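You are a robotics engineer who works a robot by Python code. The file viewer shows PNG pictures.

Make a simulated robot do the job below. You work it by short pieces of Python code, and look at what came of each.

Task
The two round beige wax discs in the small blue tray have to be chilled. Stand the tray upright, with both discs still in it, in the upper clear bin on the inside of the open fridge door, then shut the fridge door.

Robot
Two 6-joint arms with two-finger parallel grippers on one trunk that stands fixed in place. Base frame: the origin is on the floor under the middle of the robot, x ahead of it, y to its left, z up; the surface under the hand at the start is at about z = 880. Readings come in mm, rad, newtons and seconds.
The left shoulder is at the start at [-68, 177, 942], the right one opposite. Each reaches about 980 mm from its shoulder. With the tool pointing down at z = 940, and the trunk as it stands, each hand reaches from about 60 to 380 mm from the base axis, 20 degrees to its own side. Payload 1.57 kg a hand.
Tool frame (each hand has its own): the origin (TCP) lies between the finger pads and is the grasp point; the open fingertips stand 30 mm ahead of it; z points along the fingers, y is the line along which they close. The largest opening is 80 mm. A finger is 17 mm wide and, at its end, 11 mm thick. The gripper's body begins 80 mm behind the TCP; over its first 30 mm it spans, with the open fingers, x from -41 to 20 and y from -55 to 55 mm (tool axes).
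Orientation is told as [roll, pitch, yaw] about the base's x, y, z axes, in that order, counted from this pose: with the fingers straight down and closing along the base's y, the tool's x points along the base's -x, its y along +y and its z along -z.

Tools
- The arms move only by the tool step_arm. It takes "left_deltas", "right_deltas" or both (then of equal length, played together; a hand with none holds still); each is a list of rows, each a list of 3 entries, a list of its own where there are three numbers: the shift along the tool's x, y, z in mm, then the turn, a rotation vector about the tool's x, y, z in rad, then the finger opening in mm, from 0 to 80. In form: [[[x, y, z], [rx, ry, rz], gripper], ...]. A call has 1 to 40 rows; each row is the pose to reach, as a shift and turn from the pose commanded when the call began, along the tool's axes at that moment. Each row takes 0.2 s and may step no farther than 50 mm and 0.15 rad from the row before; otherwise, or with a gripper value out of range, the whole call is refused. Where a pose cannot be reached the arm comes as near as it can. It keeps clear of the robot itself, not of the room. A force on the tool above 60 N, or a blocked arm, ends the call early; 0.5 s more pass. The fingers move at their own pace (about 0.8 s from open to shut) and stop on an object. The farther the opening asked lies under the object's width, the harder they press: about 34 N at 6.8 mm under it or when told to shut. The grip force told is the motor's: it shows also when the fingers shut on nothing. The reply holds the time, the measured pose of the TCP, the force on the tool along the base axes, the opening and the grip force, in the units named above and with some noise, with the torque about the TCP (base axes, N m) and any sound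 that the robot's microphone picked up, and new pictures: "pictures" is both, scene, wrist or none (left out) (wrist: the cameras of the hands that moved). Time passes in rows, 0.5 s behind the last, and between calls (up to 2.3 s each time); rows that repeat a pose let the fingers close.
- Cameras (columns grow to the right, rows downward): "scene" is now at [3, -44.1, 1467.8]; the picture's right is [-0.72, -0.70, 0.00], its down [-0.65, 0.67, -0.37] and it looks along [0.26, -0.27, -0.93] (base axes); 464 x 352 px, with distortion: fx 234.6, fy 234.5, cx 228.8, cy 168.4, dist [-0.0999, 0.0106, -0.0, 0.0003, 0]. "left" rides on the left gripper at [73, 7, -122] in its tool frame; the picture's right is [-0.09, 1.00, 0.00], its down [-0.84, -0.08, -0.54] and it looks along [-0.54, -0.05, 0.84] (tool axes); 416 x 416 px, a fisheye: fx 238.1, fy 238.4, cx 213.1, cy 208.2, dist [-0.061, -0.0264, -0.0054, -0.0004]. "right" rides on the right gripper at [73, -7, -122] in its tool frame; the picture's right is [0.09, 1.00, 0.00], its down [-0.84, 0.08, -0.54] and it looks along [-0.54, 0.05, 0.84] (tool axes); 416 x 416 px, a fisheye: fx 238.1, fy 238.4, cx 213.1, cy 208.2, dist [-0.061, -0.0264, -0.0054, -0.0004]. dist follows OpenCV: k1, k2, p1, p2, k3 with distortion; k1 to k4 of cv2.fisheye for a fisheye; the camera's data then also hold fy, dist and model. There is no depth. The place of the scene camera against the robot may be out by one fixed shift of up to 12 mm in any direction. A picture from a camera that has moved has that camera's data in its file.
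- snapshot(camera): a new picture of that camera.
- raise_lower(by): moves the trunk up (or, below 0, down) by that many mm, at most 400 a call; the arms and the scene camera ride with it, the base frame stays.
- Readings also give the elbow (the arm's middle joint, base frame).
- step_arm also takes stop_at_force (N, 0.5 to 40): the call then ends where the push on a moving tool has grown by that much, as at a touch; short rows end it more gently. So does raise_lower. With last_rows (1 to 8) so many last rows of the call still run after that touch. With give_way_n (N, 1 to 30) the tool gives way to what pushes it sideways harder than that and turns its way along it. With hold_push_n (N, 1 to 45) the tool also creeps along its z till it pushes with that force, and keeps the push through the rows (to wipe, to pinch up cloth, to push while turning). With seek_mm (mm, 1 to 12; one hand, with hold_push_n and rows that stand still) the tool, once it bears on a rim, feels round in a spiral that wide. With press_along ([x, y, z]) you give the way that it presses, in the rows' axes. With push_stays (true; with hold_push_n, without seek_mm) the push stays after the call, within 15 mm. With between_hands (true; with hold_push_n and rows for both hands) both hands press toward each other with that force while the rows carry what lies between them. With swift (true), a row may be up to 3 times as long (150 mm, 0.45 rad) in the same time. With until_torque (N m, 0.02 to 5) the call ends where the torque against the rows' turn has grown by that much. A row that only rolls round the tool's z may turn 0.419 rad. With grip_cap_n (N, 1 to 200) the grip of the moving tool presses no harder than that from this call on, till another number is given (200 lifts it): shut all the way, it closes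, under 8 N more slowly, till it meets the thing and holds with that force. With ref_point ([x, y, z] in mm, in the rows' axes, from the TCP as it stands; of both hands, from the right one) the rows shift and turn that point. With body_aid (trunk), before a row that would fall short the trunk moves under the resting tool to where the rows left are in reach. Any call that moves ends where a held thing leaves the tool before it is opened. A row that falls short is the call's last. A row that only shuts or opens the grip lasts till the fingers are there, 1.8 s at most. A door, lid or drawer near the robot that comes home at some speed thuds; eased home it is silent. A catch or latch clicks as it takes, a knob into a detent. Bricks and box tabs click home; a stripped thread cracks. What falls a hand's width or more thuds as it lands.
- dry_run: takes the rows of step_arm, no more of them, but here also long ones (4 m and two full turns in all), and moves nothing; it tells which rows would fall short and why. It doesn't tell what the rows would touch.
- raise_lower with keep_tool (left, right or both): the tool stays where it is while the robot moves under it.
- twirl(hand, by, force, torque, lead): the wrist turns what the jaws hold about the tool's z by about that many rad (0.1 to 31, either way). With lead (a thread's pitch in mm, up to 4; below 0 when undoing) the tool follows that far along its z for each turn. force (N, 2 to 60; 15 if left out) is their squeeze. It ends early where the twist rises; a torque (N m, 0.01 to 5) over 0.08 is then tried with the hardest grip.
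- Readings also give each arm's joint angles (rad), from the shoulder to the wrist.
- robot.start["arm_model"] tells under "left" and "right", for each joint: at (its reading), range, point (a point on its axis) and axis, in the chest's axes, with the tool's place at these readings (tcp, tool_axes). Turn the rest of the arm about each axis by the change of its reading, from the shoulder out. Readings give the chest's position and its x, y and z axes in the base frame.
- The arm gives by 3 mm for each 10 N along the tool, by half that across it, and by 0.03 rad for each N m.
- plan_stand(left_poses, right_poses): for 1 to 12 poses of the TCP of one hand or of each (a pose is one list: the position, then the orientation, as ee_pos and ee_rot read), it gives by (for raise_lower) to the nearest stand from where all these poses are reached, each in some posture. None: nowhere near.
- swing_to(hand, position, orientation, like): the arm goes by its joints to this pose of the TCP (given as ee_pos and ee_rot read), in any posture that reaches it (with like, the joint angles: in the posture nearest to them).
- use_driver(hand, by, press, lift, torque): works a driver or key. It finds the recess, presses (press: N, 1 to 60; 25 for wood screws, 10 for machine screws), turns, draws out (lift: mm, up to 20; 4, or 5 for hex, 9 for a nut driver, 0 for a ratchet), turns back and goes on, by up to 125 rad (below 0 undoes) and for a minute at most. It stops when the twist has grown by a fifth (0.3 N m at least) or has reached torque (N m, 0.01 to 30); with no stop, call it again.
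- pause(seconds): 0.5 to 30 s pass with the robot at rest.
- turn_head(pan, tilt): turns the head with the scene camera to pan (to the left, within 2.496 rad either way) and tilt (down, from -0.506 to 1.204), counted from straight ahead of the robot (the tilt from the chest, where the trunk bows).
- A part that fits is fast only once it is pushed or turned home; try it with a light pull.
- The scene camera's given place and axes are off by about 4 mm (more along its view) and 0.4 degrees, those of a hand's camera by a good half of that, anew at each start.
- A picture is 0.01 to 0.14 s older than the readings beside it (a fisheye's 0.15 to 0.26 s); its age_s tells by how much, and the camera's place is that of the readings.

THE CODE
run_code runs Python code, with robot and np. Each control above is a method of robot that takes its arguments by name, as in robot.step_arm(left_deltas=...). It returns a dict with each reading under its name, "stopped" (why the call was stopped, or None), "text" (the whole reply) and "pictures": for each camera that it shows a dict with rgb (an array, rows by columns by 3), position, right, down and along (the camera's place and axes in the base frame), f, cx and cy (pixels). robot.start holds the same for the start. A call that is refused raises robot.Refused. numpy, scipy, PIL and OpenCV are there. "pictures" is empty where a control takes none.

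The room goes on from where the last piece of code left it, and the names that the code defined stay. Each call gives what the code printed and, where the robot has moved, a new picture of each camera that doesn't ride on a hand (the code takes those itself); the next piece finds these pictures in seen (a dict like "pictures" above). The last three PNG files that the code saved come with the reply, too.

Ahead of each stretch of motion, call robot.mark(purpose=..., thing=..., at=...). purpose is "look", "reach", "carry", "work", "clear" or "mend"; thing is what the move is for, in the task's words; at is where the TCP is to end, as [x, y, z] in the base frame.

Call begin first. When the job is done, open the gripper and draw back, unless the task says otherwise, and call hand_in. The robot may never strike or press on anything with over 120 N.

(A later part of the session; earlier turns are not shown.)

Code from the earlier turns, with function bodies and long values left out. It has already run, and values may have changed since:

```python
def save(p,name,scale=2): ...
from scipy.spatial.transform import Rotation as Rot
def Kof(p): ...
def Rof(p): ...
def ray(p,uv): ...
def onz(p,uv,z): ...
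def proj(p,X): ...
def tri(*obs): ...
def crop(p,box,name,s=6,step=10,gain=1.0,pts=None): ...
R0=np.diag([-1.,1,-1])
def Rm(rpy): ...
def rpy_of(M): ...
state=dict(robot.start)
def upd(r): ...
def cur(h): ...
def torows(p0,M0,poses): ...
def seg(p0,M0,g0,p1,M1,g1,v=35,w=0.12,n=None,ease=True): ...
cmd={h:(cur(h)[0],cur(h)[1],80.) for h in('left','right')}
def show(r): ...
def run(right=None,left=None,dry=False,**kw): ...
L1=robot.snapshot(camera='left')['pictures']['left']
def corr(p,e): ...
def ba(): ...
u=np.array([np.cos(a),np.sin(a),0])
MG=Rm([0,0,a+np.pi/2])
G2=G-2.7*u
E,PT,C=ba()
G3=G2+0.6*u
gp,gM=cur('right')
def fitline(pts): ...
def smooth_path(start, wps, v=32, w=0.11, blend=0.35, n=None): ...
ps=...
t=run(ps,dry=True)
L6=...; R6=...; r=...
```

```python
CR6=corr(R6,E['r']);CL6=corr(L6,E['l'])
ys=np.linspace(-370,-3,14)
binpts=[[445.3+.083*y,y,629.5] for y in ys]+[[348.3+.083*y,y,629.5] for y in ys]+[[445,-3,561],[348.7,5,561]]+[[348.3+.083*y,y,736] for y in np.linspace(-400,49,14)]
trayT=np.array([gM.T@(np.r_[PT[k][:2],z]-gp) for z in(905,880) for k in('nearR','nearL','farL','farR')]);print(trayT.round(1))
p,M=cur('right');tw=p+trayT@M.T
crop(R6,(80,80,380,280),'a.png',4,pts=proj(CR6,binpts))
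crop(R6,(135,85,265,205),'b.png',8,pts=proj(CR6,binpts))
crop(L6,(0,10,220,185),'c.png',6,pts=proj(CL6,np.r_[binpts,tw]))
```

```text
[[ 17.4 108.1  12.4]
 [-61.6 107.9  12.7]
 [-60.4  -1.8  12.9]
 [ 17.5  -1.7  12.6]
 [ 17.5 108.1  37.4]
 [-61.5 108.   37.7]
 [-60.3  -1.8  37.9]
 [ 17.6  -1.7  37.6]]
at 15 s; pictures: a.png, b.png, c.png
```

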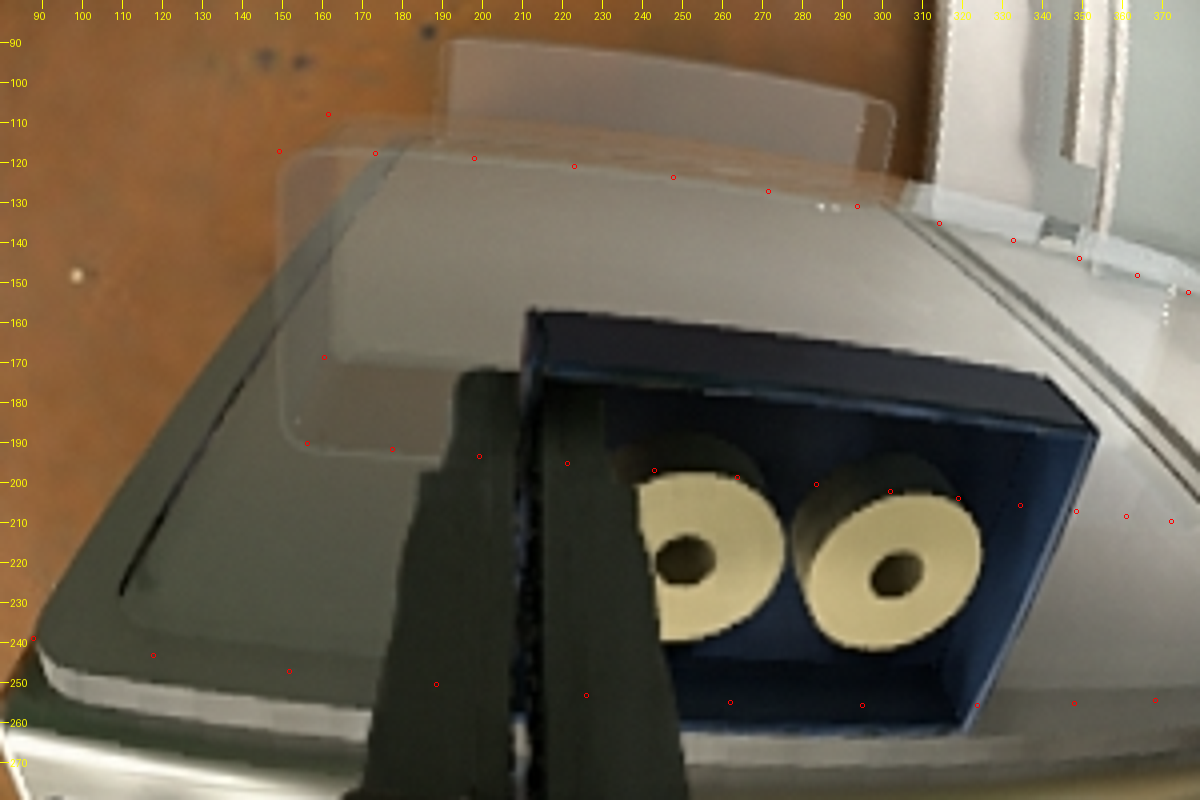

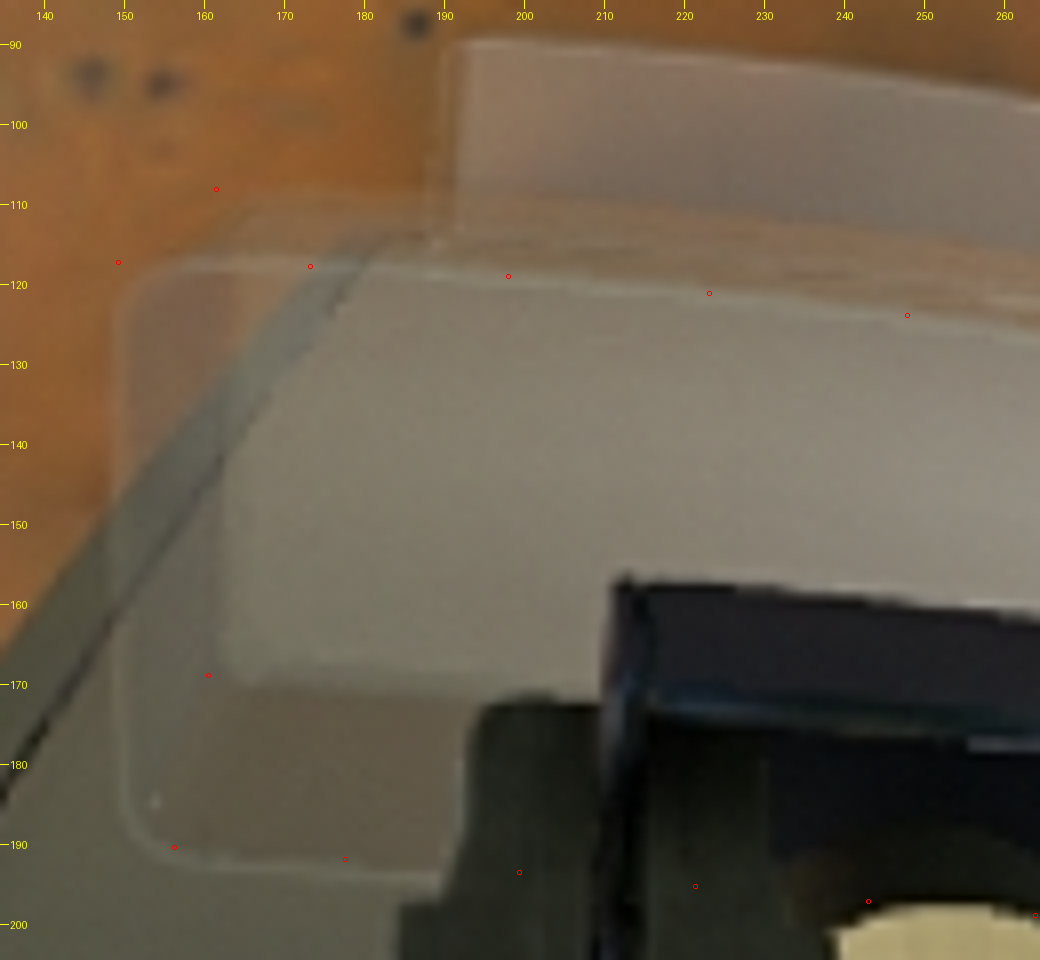

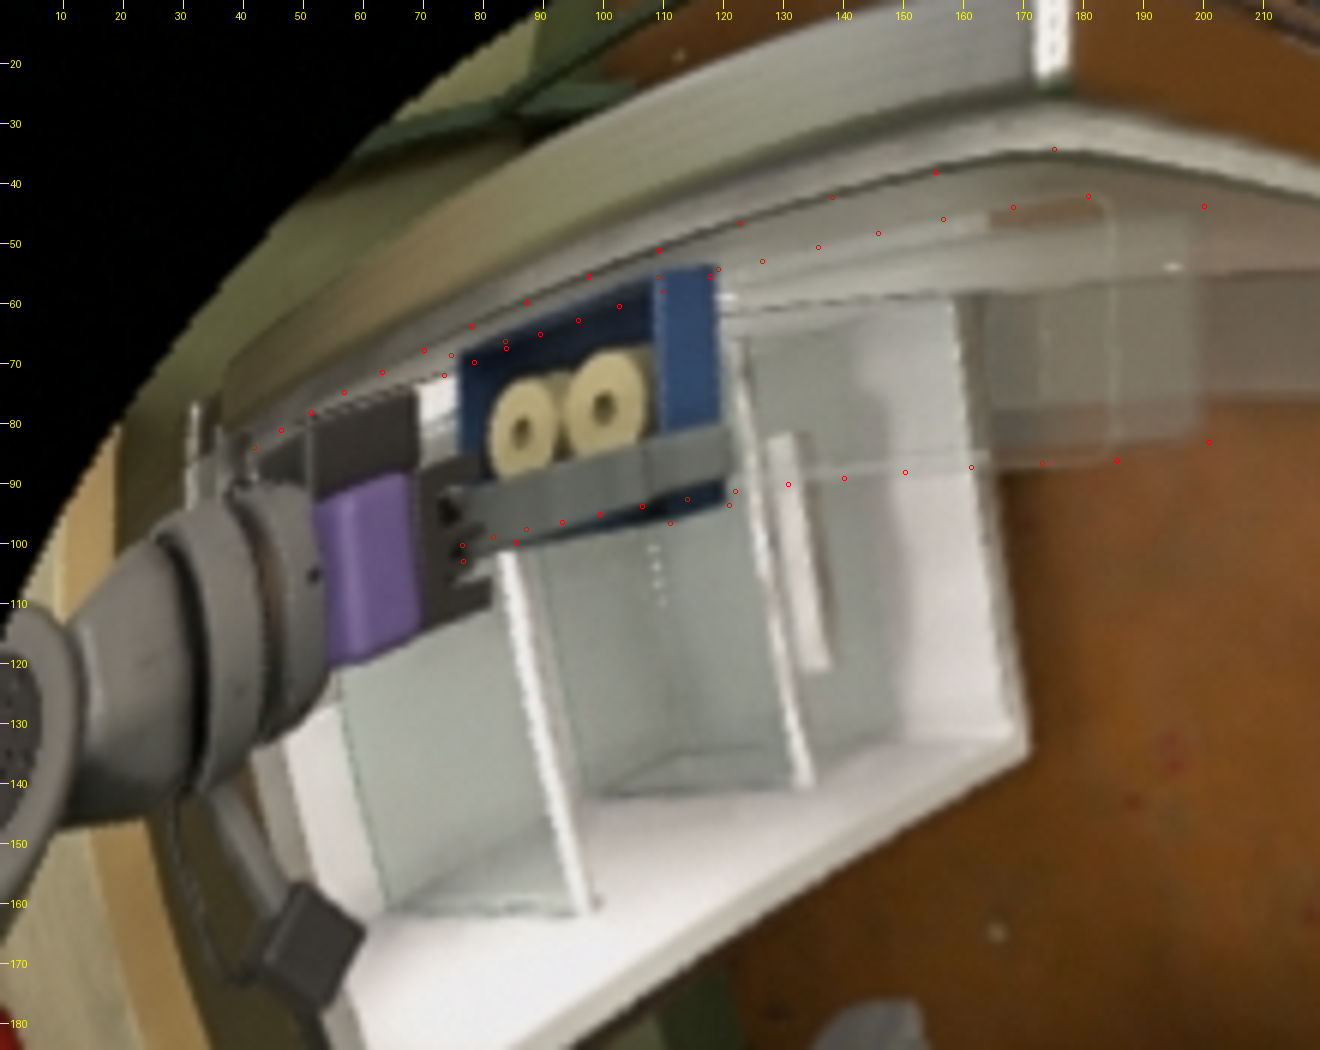

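```python
MP=Rm([0,0,3.058])
r=run(seg(*cmd['right'],[413,-75,676],MP,0,n=5))
R7=robot.snapshot(camera='right')['pictures']['right'];L7=robot.snapshot(camera='left')['pictures']['left']
CR7=corr(R7,E['r']);CL7=corr(L7,E['l'])
p,M=cur('right');tw=p+trayT@M.T
crop(R7,(80,100,400,290),'a.png',4,pts=proj(CR7,np.r_[binpts[:30],tw]),gain=1.3)
crop(L7,(0,10,220,185),'c.png',6)
```

```text
clock: 16.5
left_ee_pos: [498.8, 171.1, 930.9]
left_ee_rot: [-0.401, 0.0, 0.004]
left_wrist_force: [0.7, 0.2, 0.5]
left_wrist_torque: [-0.01, 0.01, -0.01]
left_gripper_width: 79.8
left_finger_force: 0.0
left_joint angles: [0.152, 0.349, 0.0, 1.686, 0.422, 1.473, -0.204]
left_elbow: [102.3, 193.4, 1236.9]
right_ee_pos: [414.9, -75.3, 677.5]
right_ee_rot: [-0.002, -0.003, 3.057]
right_wrist_force: [-0.5, -0.4, -2.1]
right_wrist_torque: [0.09, -0.02, 0.01]
right_gripper_width: 1.9
right_finger_force: 33.7
right_joint angles: [-0.204, 0.597, 0.0, 2.452, -0.031, 1.405, -2.852]
right_elbow: [168.7, -137.1, 1190.0]
right joints allow a turn about the tool's z of: [5.76, -0.175]
trunk travel left (down, up): [-226.0, 102.0]
chest position: [-96.8, 0.0, 947.7]
chest axes: [[0.9851, 0.0, -0.1722], [0.0, 1.0, 0.0], [0.1722, 0.0, 0.9851]]
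head pan, tilt: [-0.801, 1.192]
at 16 s; pictures: scene, a.png, c.png
```

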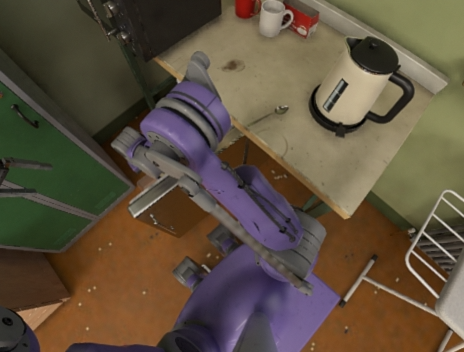

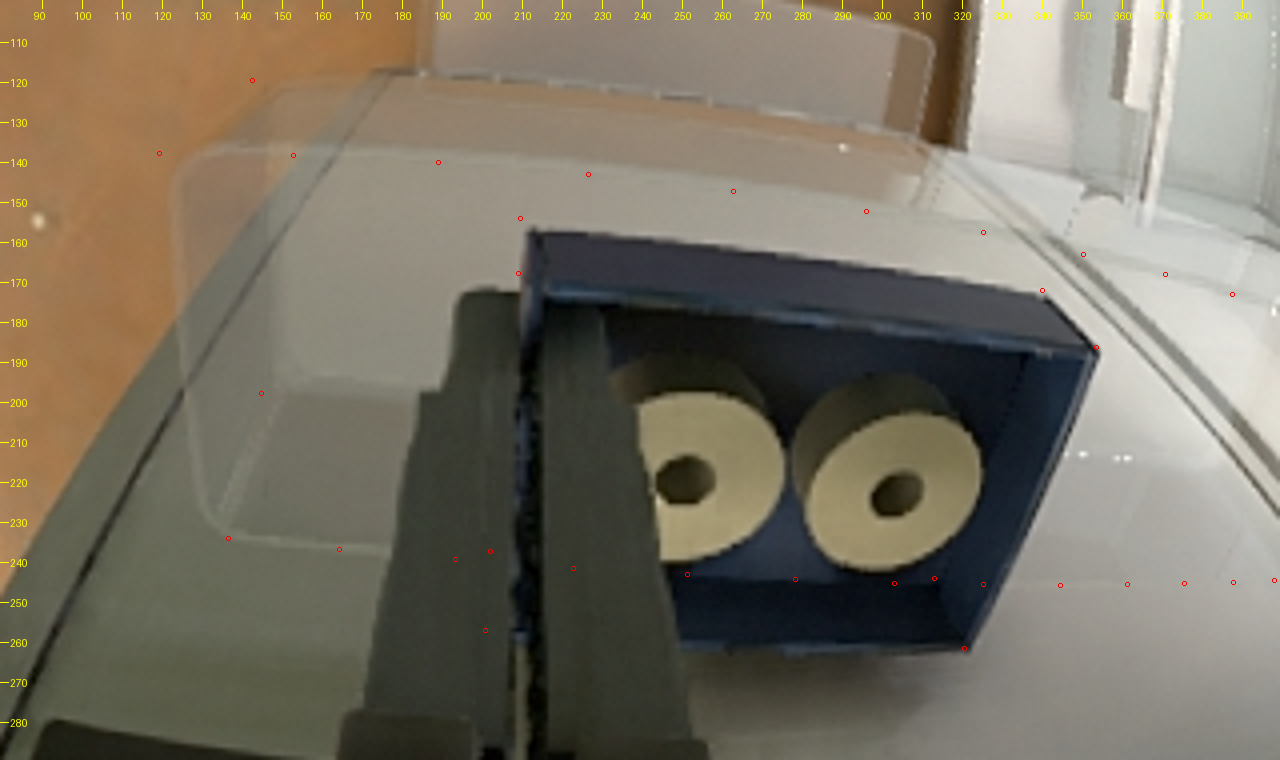

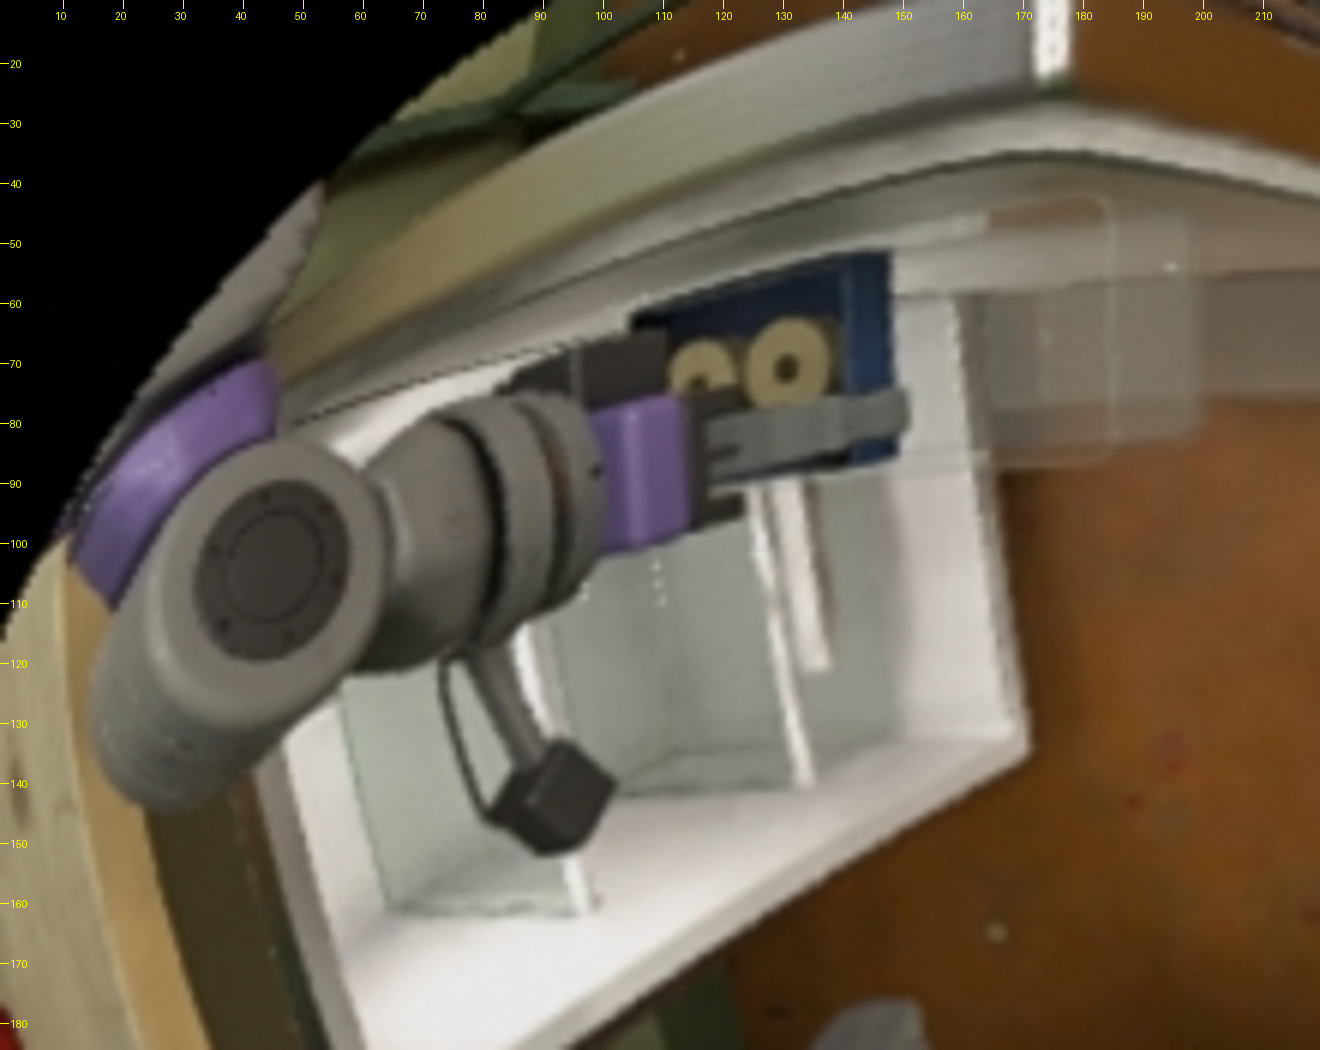

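```python
zs=[666,656,646,636,626,616,611,608,606,604,602,600,598,596,594,592]
r=run([([413,-75,z],MP,0) for z in zs],stop_at_force=4)
R8=robot.snapshot(camera='right')['pictures']['right'];L8=robot.snapshot(camera='left')['pictures']['left']
crop(R8,(60,100,400,310),'a.png',4,gain=1.3)
crop(L8,(0,0,240,185),'c.png',5)
```

```text
clock: 21.3
left_ee_pos: [498.5, 171.1, 930.9]
left_ee_rot: [-0.401, 0.0, 0.004]
left_wrist_force: [-1.5, 0.1, -0.3]
left_wrist_torque: [0.02, 0.01, -0.01]
left_gripper_width: 79.8
left_finger_force: 0.0
left_joint angles: [0.152, 0.349, 0.0, 1.686, 0.422, 1.473, -0.204]
left_elbow: [102.3, 193.4, 1236.9]
right_ee_pos: [413.7, -74.2, 597.2]
right_ee_rot: [0.0, -0.004, 3.059]
right_wrist_force: [0.3, 0.5, -0.9]
right_wrist_torque: [-0.01, -0.04, -0.02]
right_gripper_width: 1.9
right_finger_force: 33.8
right_joint angles: [-0.201, 0.815, 0.0, 2.621, -0.033, 1.405, -2.854]
right_elbow: [212.4, -128.0, 1130.0]
right joints allow a turn about the tool's z of: [5.76, 0.0]
trunk travel left (down, up): [-226.0, 102.0]
chest position: [-97.0, 0.0, 947.7]
chest axes: [[0.9851, 0.0, -0.1719], [0.0, 1.0, 0.0], [0.1719, 0.0, 0.9851]]
head pan, tilt: [-0.801, 1.192]
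stopped in row 16 (right hand): the force on the tool changed by as much as was asked; the commanded pose now lies on the row's line, as far along as the tool got
at 21 s; pictures: scene, a.png, c.png
```

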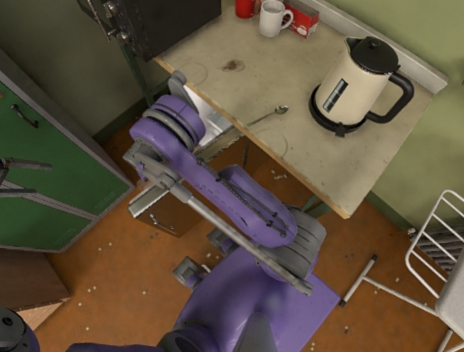

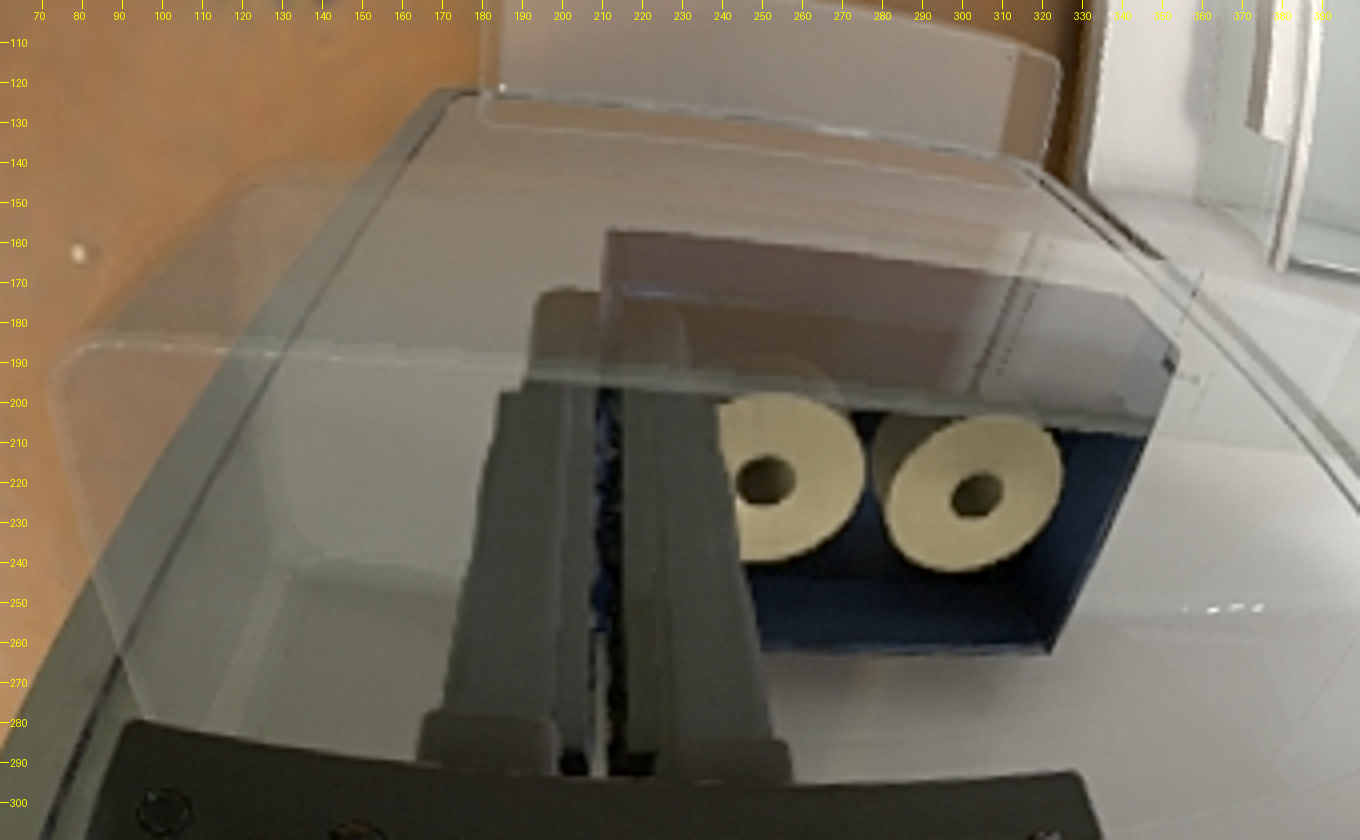

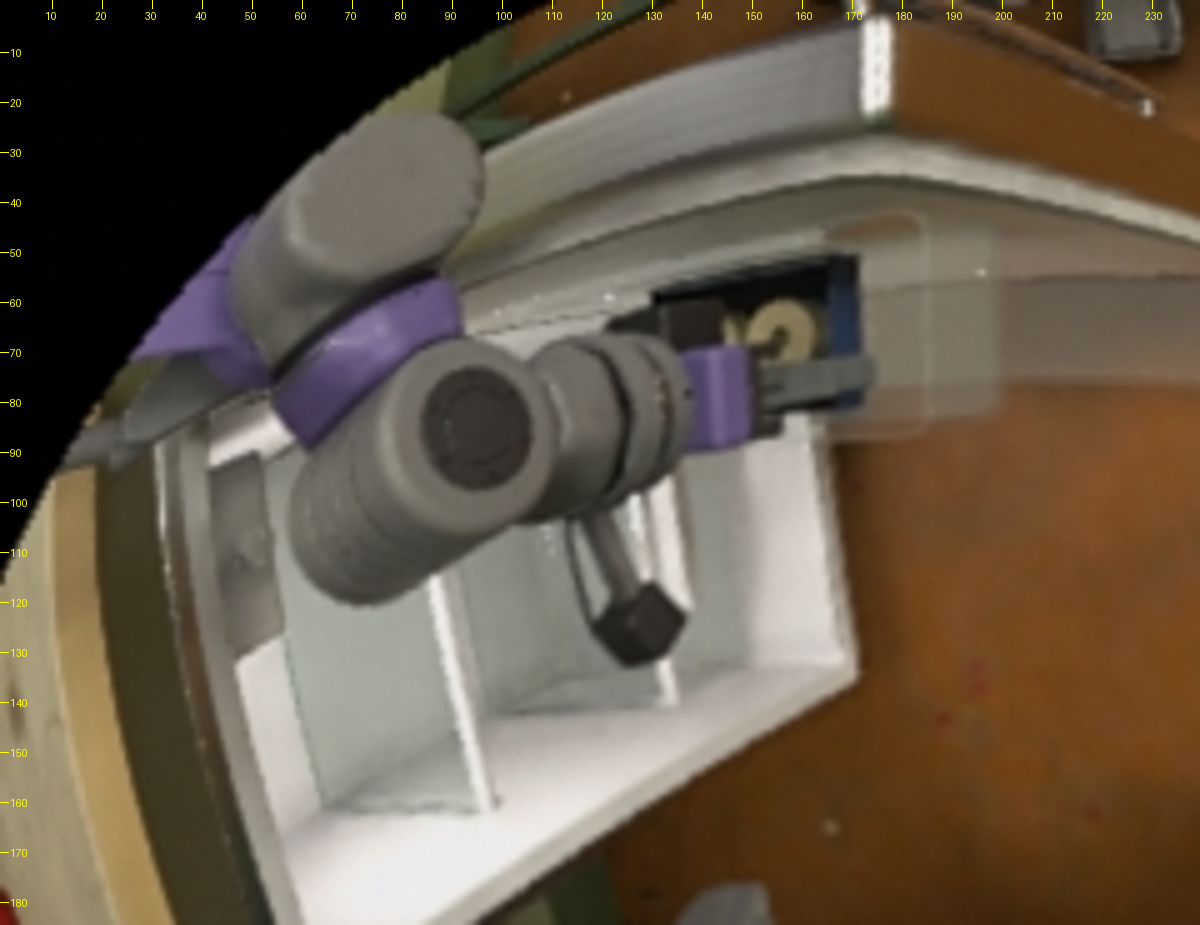

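```python
CR8=corr(R8,E['r']);CL8=corr(L8,E['l'])
def onplane(p,uv,b):
    o,d=ray(p,uv);n=np.array([1,-.083,0]);return (o+d*(b-n@o)/(n@d)).round(1)
print('back bottom R8',onplane(CR8,(160,247.3),347),onplane(CR8,(160,242),350))
print('back bottom R7',onplane(CR7,(170,198),347),'R6',onplane(CR6,(180,171),347))
print('back top R7',onplane(CR7,(160,236),348),'R6',onplane(CR6,(180,193.5),348))
print('front top R8',onz(CR8,(160,187),629.5),onz(CR8,(160,192),629.5),'front bottom',onplane(CR8,(150,139.5),446))
# arm model
def ik(h,p,M,cp=None,ca=None):
    cp=np.array(state['chest position'] if cp is None else cp);A=np.array(state['chest axes'] if ca is None else ca)
    sg=1 if h=='left' else -1
    W=np.array(p)-220.2*M[:,2];w=A@(W-cp)-np.array([30,sg*176.6,0])
    az=np.arctan2(w[1],w[0]);rr=np.hypot(w[0],w[1])-100;d=np.hypot(rr,w[2]);b=np.arctan2(rr,w[2])
    q2=b-np.arccos(np.clip((343.2**2+d*d-316.8**2)/(2*343.2*d),-1,1));q4=b+np.arccos(np.clip((316.8**2+d*d-343.2**2)/(2*316.8*d),-1,1))
    Mz=Rot.from_euler('z',-az).as_matrix()@A@M@R0.T
    e=Rot.from_matrix(Mz).as_euler('XYZ')
    J5=cp+A.T@(np.array([30,sg*176.6,0])+np.array([rr*np.cos(az),rr*np.sin(az),w[2]]))
    return np.round([sg*az,q2,q4,-sg*e[0],np.pi/2+e[1],sg*e[2]],2),W.round(),J5.round()
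print(ik('right',*cur('right')),state['right_joint angles'])
print(ik('left',*cur('left')),state['left_joint angles'])
save(R8,'right.png')
crop(R6,(300,200,416,330),'a.png',8)
crop(L1,(15,50,90,120),'b.png',12,gain=1.4)
```

```text
back bottom R8 [344.8 -26.8 562.9] [347.8 -26.5 558.9]
back bottom R7 [344.9 -25.4 554.8] R6 [344.9 -25.7 561.5]
back top R7 [345.8 -26.7 628.3] R6 [345.1 -34.7 632.4]
front top R8 [442.55732576 -51.49326883 629.5       ] [439.99371456 -51.22581002 629.5       ] front bottom [443.6 -28.4 555.5]
(array([-0.2 ,  0.82,  2.62, -0.03,  1.41, -2.85]), array([415., -74., 817.]), array([318., -94., 834.])) [-0.201, 0.815, 0.0, 2.621, -0.033, 1.405, -2.854]
(array([ 0.15,  0.34,  1.69,  0.42,  1.47, -0.2 ]), array([ 498.,  257., 1134.]), array([ 401.,  242., 1151.])) [0.152, 0.349, 0.0, 1.686, 0.422, 1.473, -0.204]
at 21 s; pictures: right.png, a.png, b.png
```

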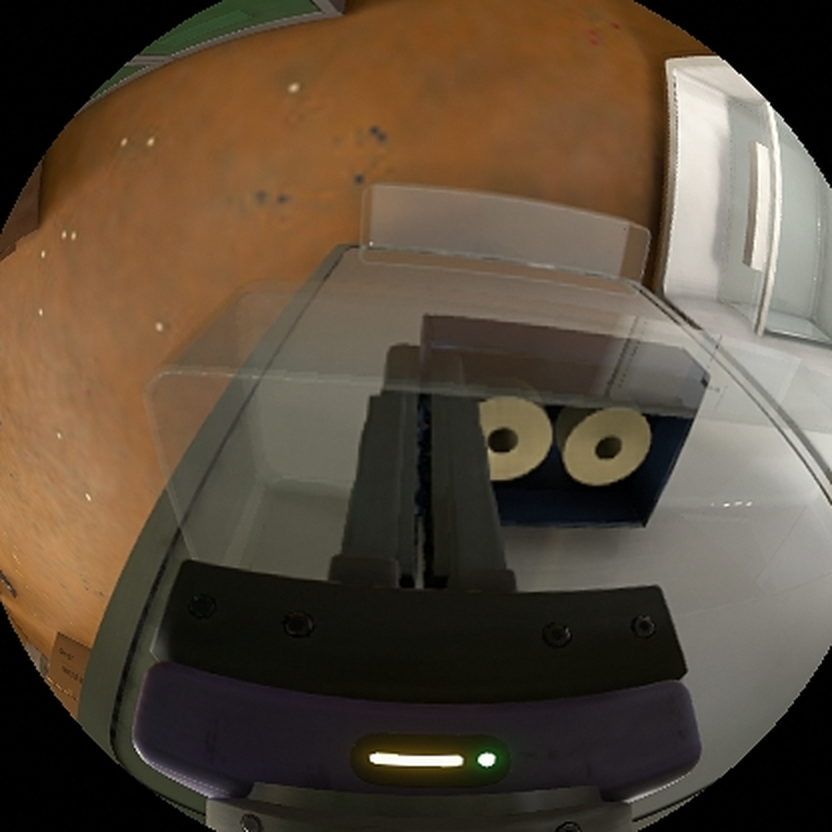

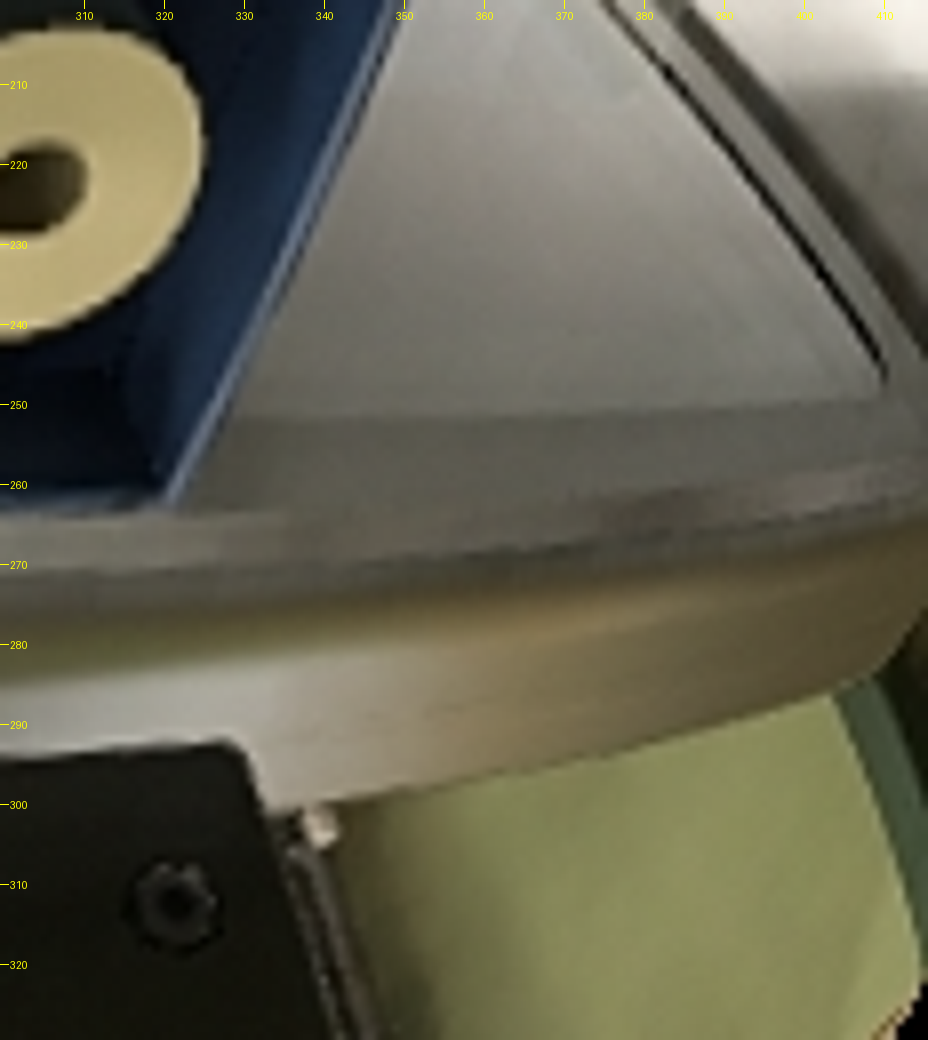

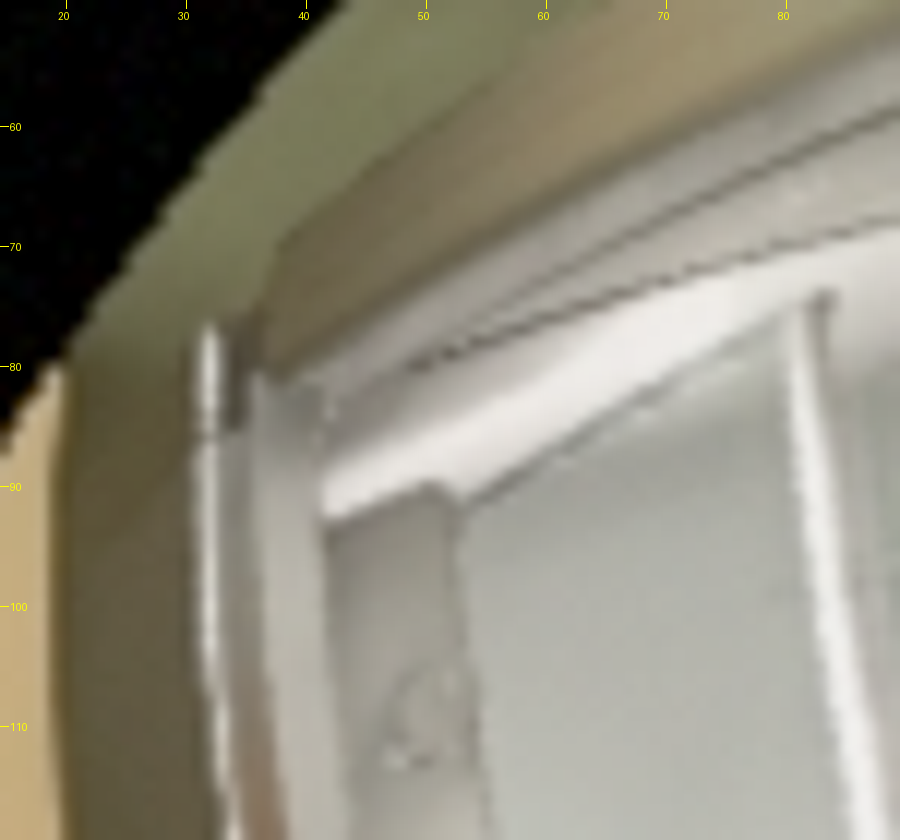

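```python
cmd['right']=(np.array([413,-75,597.]),MP,0)
print('fridge bottom far',tri((C['L'],(150.5,150)),(C['L1'],(171.3,135.3)),(CR6,(313.5,34.5)),(CR8,(332.3,29.3))))
H=np.array([274.,-402]);RAD=330
def doorpose(th,gap=0,zt=697):
    s=np.clip((np.radians(85)-th)/np.radians(70),0,1);s=0.5*s+0.5*s*s*(3-2*s)
    M=Rot.from_euler('x',-0.87*s).as_matrix()@MP
    n=np.array([-np.sin(th),np.cos(th)])
    tip=np.r_[H+RAD*np.array([np.cos(th),np.sin(th)])+(21+9+gap)*n,zt]
    return (tip-30*M[:,2],M,0)
for d in(85,70,55,40,25,15,5,0,-2):
    p,M,_=doorpose(np.radians(d));print(d,p.round(),ik('right',p,M))
p0=doorpose(np.radians(85.2),gap=20)[0];print(p0,ik('right',p0,MP))
t=run([([413,-75,815],MP,10),([p0[0],p0[1],815],MP,0),(p0,MP,0)]+[doorpose(np.radians(d)) for d in(85,75,65,55,45,35,25,15,5,0,-2)],dry=True)
robot.mark(purpose="clear",thing="small blue tray in the upper clear bin",at=[414,-75,720])
r=run([([413,-75,597],MP,11)]+[([413,-75,z],MP,11) for z in(603,616,638,668,698)]+[([414,-75,720],MP,11)])
R9=robot.snapshot(camera='right')['pictures']['right'];L9=robot.snapshot(camera='left')['pictures']['left']
crop(R9,(80,90,380,260),'a.png',4,gain=1.3)
crop(L9,(60,10,240,140),'c.png',6)
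```

```text
fridge bottom far (array([ 720.3, -443.3,   56.8]), [0.6, 1.3, 3.2, 2.4])
85 [273. -71. 727.] (array([-0.31,  0.25,  2.59, -0.05,  1.41, -2.75]), array([273., -71., 947.]), array([ 179., -101.,  964.]))
70 [359. -77. 727.] (array([-0.3 ,  0.4 ,  2.43, -0.19,  1.45, -2.73]), array([359., -46., 945.]), array([265., -75., 961.]))
55 [ 439. -104.  725.] (array([-0.29,  0.58,  2.3 , -0.39,  1.52, -2.73]), array([439., -27., 931.]), array([344., -56., 948.]))
40 [ 508. -150.  722.] (array([-0.25,  0.76,  2.2 , -0.61,  1.57, -2.75]), array([508., -28., 905.]), array([412., -53., 922.]))
25 [ 560. -214.  718.] (array([-0.18,  0.92,  2.13, -0.8 ,  1.58, -2.81]), array([560., -59., 874.]), array([464., -77., 891.]))
15 [ 585. -265.  716.] (array([-0.12,  0.99,  2.09, -0.88,  1.55, -2.85]), array([585., -96., 858.]), array([ 487., -108.,  875.]))
5 [ 600. -320.  716.] (array([-0.04,  1.02,  2.06, -0.88,  1.49, -2.9 ]), array([ 600., -152.,  858.]), array([ 502., -156.,  876.]))
0 [ 604. -349.  716.] (array([ 0.01,  1.03,  2.04, -0.88,  1.45, -2.93]), array([ 604., -181.,  858.]), array([ 505., -180.,  876.]))
-2 [ 605. -361.  716.] (array([ 0.02,  1.03,  2.04, -0.88,  1.44, -2.94]), array([ 605., -192.,  858.]), array([ 506., -190.,  876.]))
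[251.78904534 -68.97346428 727.        ] (array([-0.33,  0.22,  2.62, -0.06,  1.41, -2.72]), array([252., -69., 947.]), array([ 159., -101.,  963.]))
every row is in reach
clock: 23.4
left_ee_pos: [498.5, 171.1, 930.9]
left_ee_rot: [-0.401, 0.0, 0.004]
left_wrist_force: [-0.5, -0.3, -0.3]
left_wrist_torque: [0.02, 0.03, 0.01]
left_gripper_width: 79.8
left_finger_force: 0.0
left_joint angles: [0.152, 0.349, 0.0, 1.686, 0.422, 1.473, -0.204]
left_elbow: [102.3, 193.4, 1236.9]
right_ee_pos: [415.4, -72.4, 719.2]
right_ee_rot: [0.0, -0.004, 3.059]
right_wrist_force: [-0.3, 0.1, -0.3]
right_wrist_torque: [0.0, 0.0, 0.0]
right_gripper_width: 11.1
right_finger_force: 0.1
right_joint angles: [-0.211, 0.492, 0.0, 2.339, -0.035, 1.405, -2.843]
right_elbow: [141.4, -144.0, 1213.0]
right joints allow a turn about the tool's z of: [5.76, -0.175]
trunk travel left (down, up): [-226.0, 102.0]
chest position: [-97.0, 0.0, 947.7]
chest axes: [[0.9851, 0.0, -0.1719], [0.0, 1.0, 0.0], [0.1719, 0.0, 0.9851]]
head pan, tilt: [-0.801, 1.192]
at 23 s; pictures: scene, a.png, c.png
```

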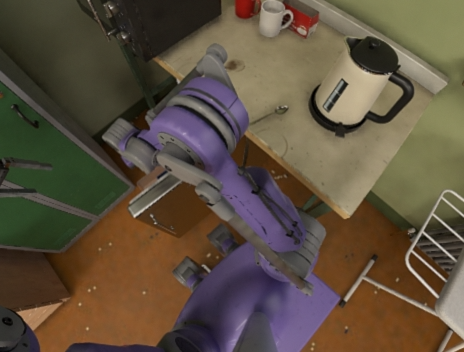

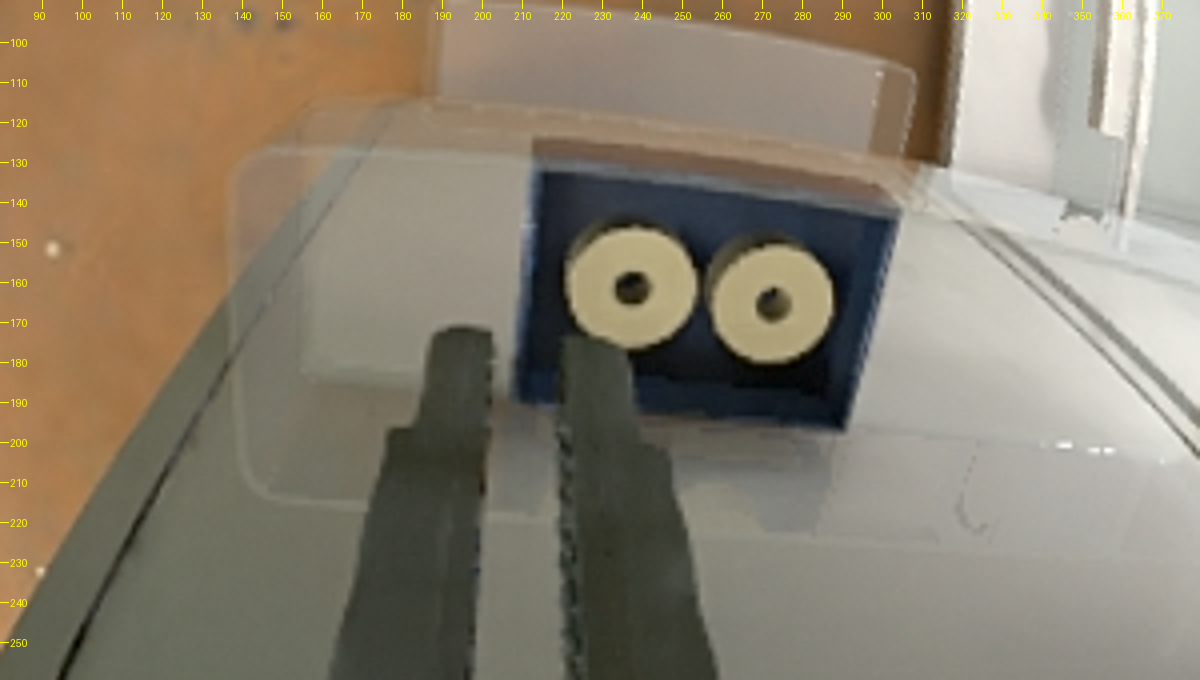

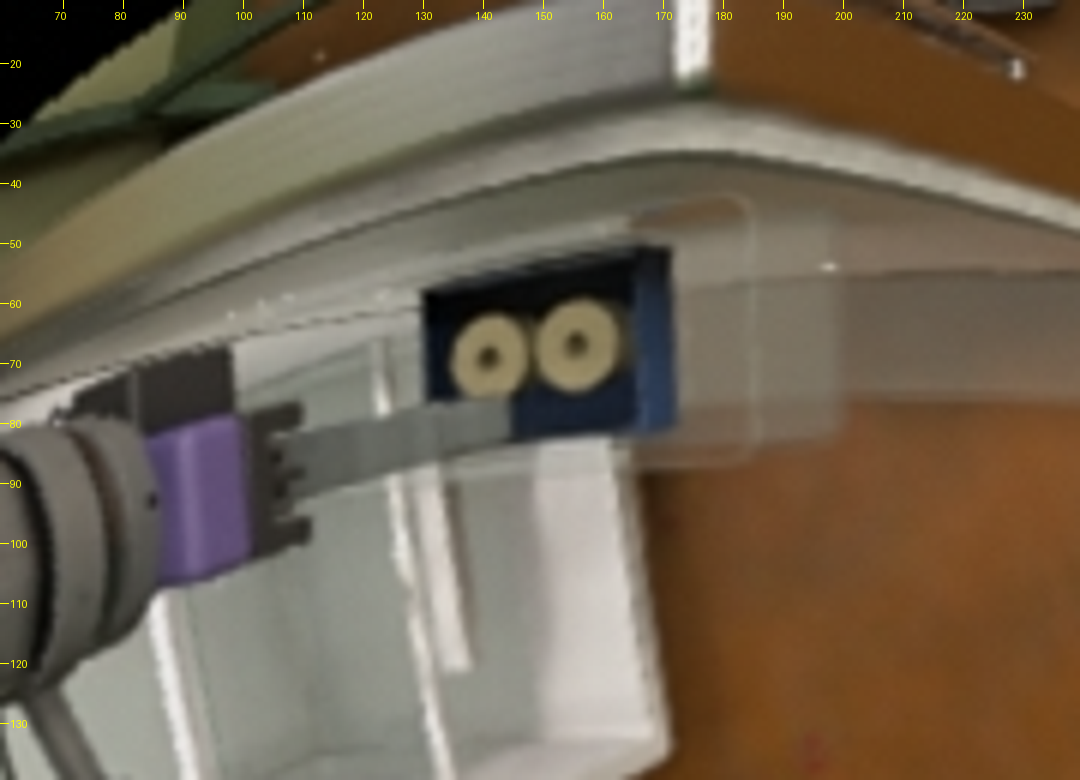

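```python
robot.mark(purpose="reach",thing="fridge door",at=[252,-69,727])
ps=smooth_path(cmd['right'],[([414,-75,822],[0,0,3.058],5),([250,-69,822],[0,0,3.058],0),([253,-69,727],[0,0,3.058],0)],blend=0.48,v=34)
print(len(ps))
r=run(ps)
R10=robot.snapshot(camera='right')['pictures']['right'];L10=robot.snapshot(camera='left')['pictures']['left']
save(R10,'right.png');save(L10,'left.png')
```

```text
13
clock: 26.4
left_ee_pos: [498.6, 171.0, 931.0]
left_ee_rot: [-0.401, 0.0, 0.004]
left_wrist_force: [0.3, 0.9, -0.1]
left_wrist_torque: [-0.01, 0.0, 0.04]
left_gripper_width: 79.8
left_finger_force: 0.0
left_joint angles: [0.152, 0.349, 0.0, 1.686, 0.422, 1.473, -0.204]
left_elbow: [102.3, 193.4, 1236.9]
right_ee_pos: [250.4, -67.0, 727.5]
right_ee_rot: [0.001, -0.001, 3.057]
right_wrist_force: [-0.3, -0.3, 0.3]
right_wrist_torque: [-0.02, 0.04, -0.01]
right_gripper_width: 0.0
right_finger_force: 26.0
right_joint angles: [-0.335, 0.218, 0.0, 2.62, -0.056, 1.408, -2.717]
right_elbow: [60.7, -152.0, 1261.4]
right joints allow a turn about the tool's z of: [5.585, -0.175]
trunk travel left (down, up): [-226.0, 102.0]
chest position: [-97.0, 0.0, 947.7]
chest axes: [[0.9851, 0.0, -0.172], [0.0, 1.0, 0.0], [0.172, 0.0, 0.9851]]
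head pan, tilt: [-0.801, 1.192]
at 26 s; pictures: scene, right.png, left.png
```

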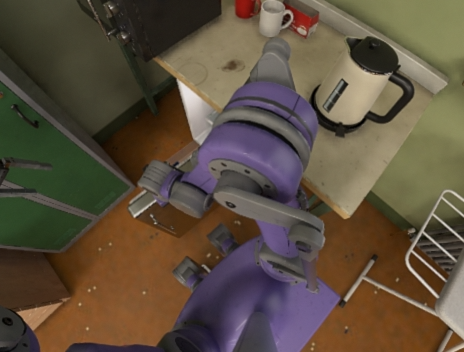

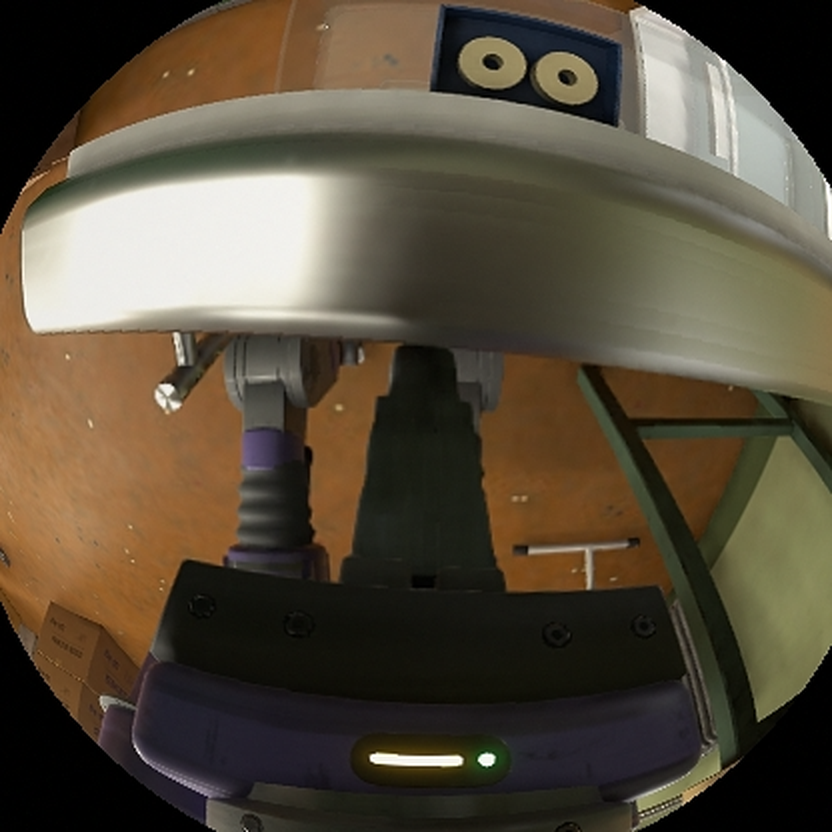

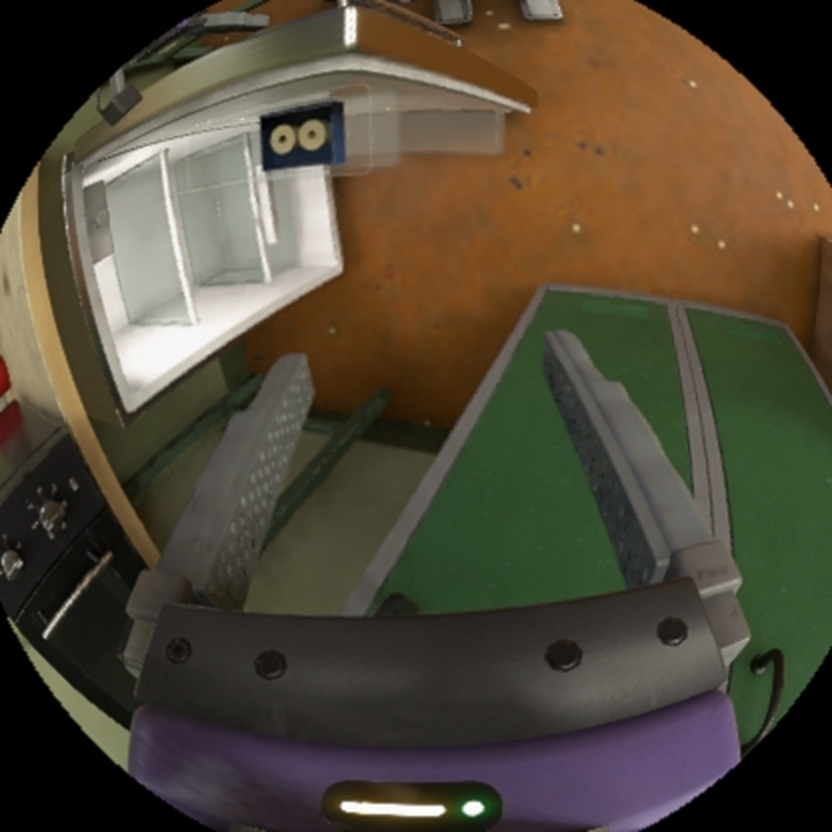

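```python
robot.mark(purpose="work",thing="fridge door",at=[604,-349,716])
n=38;t=np.arange(1,n+1)/n;s=0.3*t+0.7*(3*t*t-2*t**3)
ths=np.radians(88.5+(15-88.5)*s)
ps=[doorpose(th) for th in ths]
tt=run(ps,dry=True)
if 'every row' in tt:
    r=run(ps)
    R11=robot.snapshot(camera='right')['pictures']['right'];L11=robot.snapshot(camera='left')['pictures']['left']
    save(R11,'right.png');save(L11,'left.png')
```

```text
every row is in reach
clock: 34.3
left_ee_pos: [498.5, 171.1, 931.0]
left_ee_rot: [-0.401, 0.0, 0.004]
left_wrist_force: [-0.3, 0.1, 0.8]
left_wrist_torque: [0.02, 0.0, 0.03]
left_gripper_width: 79.8
left_finger_force: 0.1
left_joint angles: [0.152, 0.349, 0.0, 1.686, 0.422, 1.473, -0.204]
left_elbow: [102.3, 193.4, 1236.9]
right_ee_pos: [585.1, -264.5, 717.6]
right_ee_rot: [0.868, 0.064, 3.089]
right_wrist_force: [-1.8, 1.5, -0.5]
right_wrist_torque: [0.03, 0.04, -0.03]
right_gripper_width: 0.0
right_finger_force: 25.8
right_joint angles: [-0.12, 0.991, 0.0, 2.087, -0.883, 1.55, -2.85]
right_elbow: [243.0, -140.4, 1079.3]
right joints allow a turn about the tool's z of: [5.76, -0.175]
trunk travel left (down, up): [-226.0, 102.0]
chest position: [-97.1, 0.0, 947.7]
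chest axes: [[0.9851, 0.0, -0.1719], [0.0, 1.0, 0.0], [0.1719, 0.0, 0.9851]]
head pan, tilt: [-0.801, 1.192]
at 34 s; pictures: scene, right.png, left.png
```

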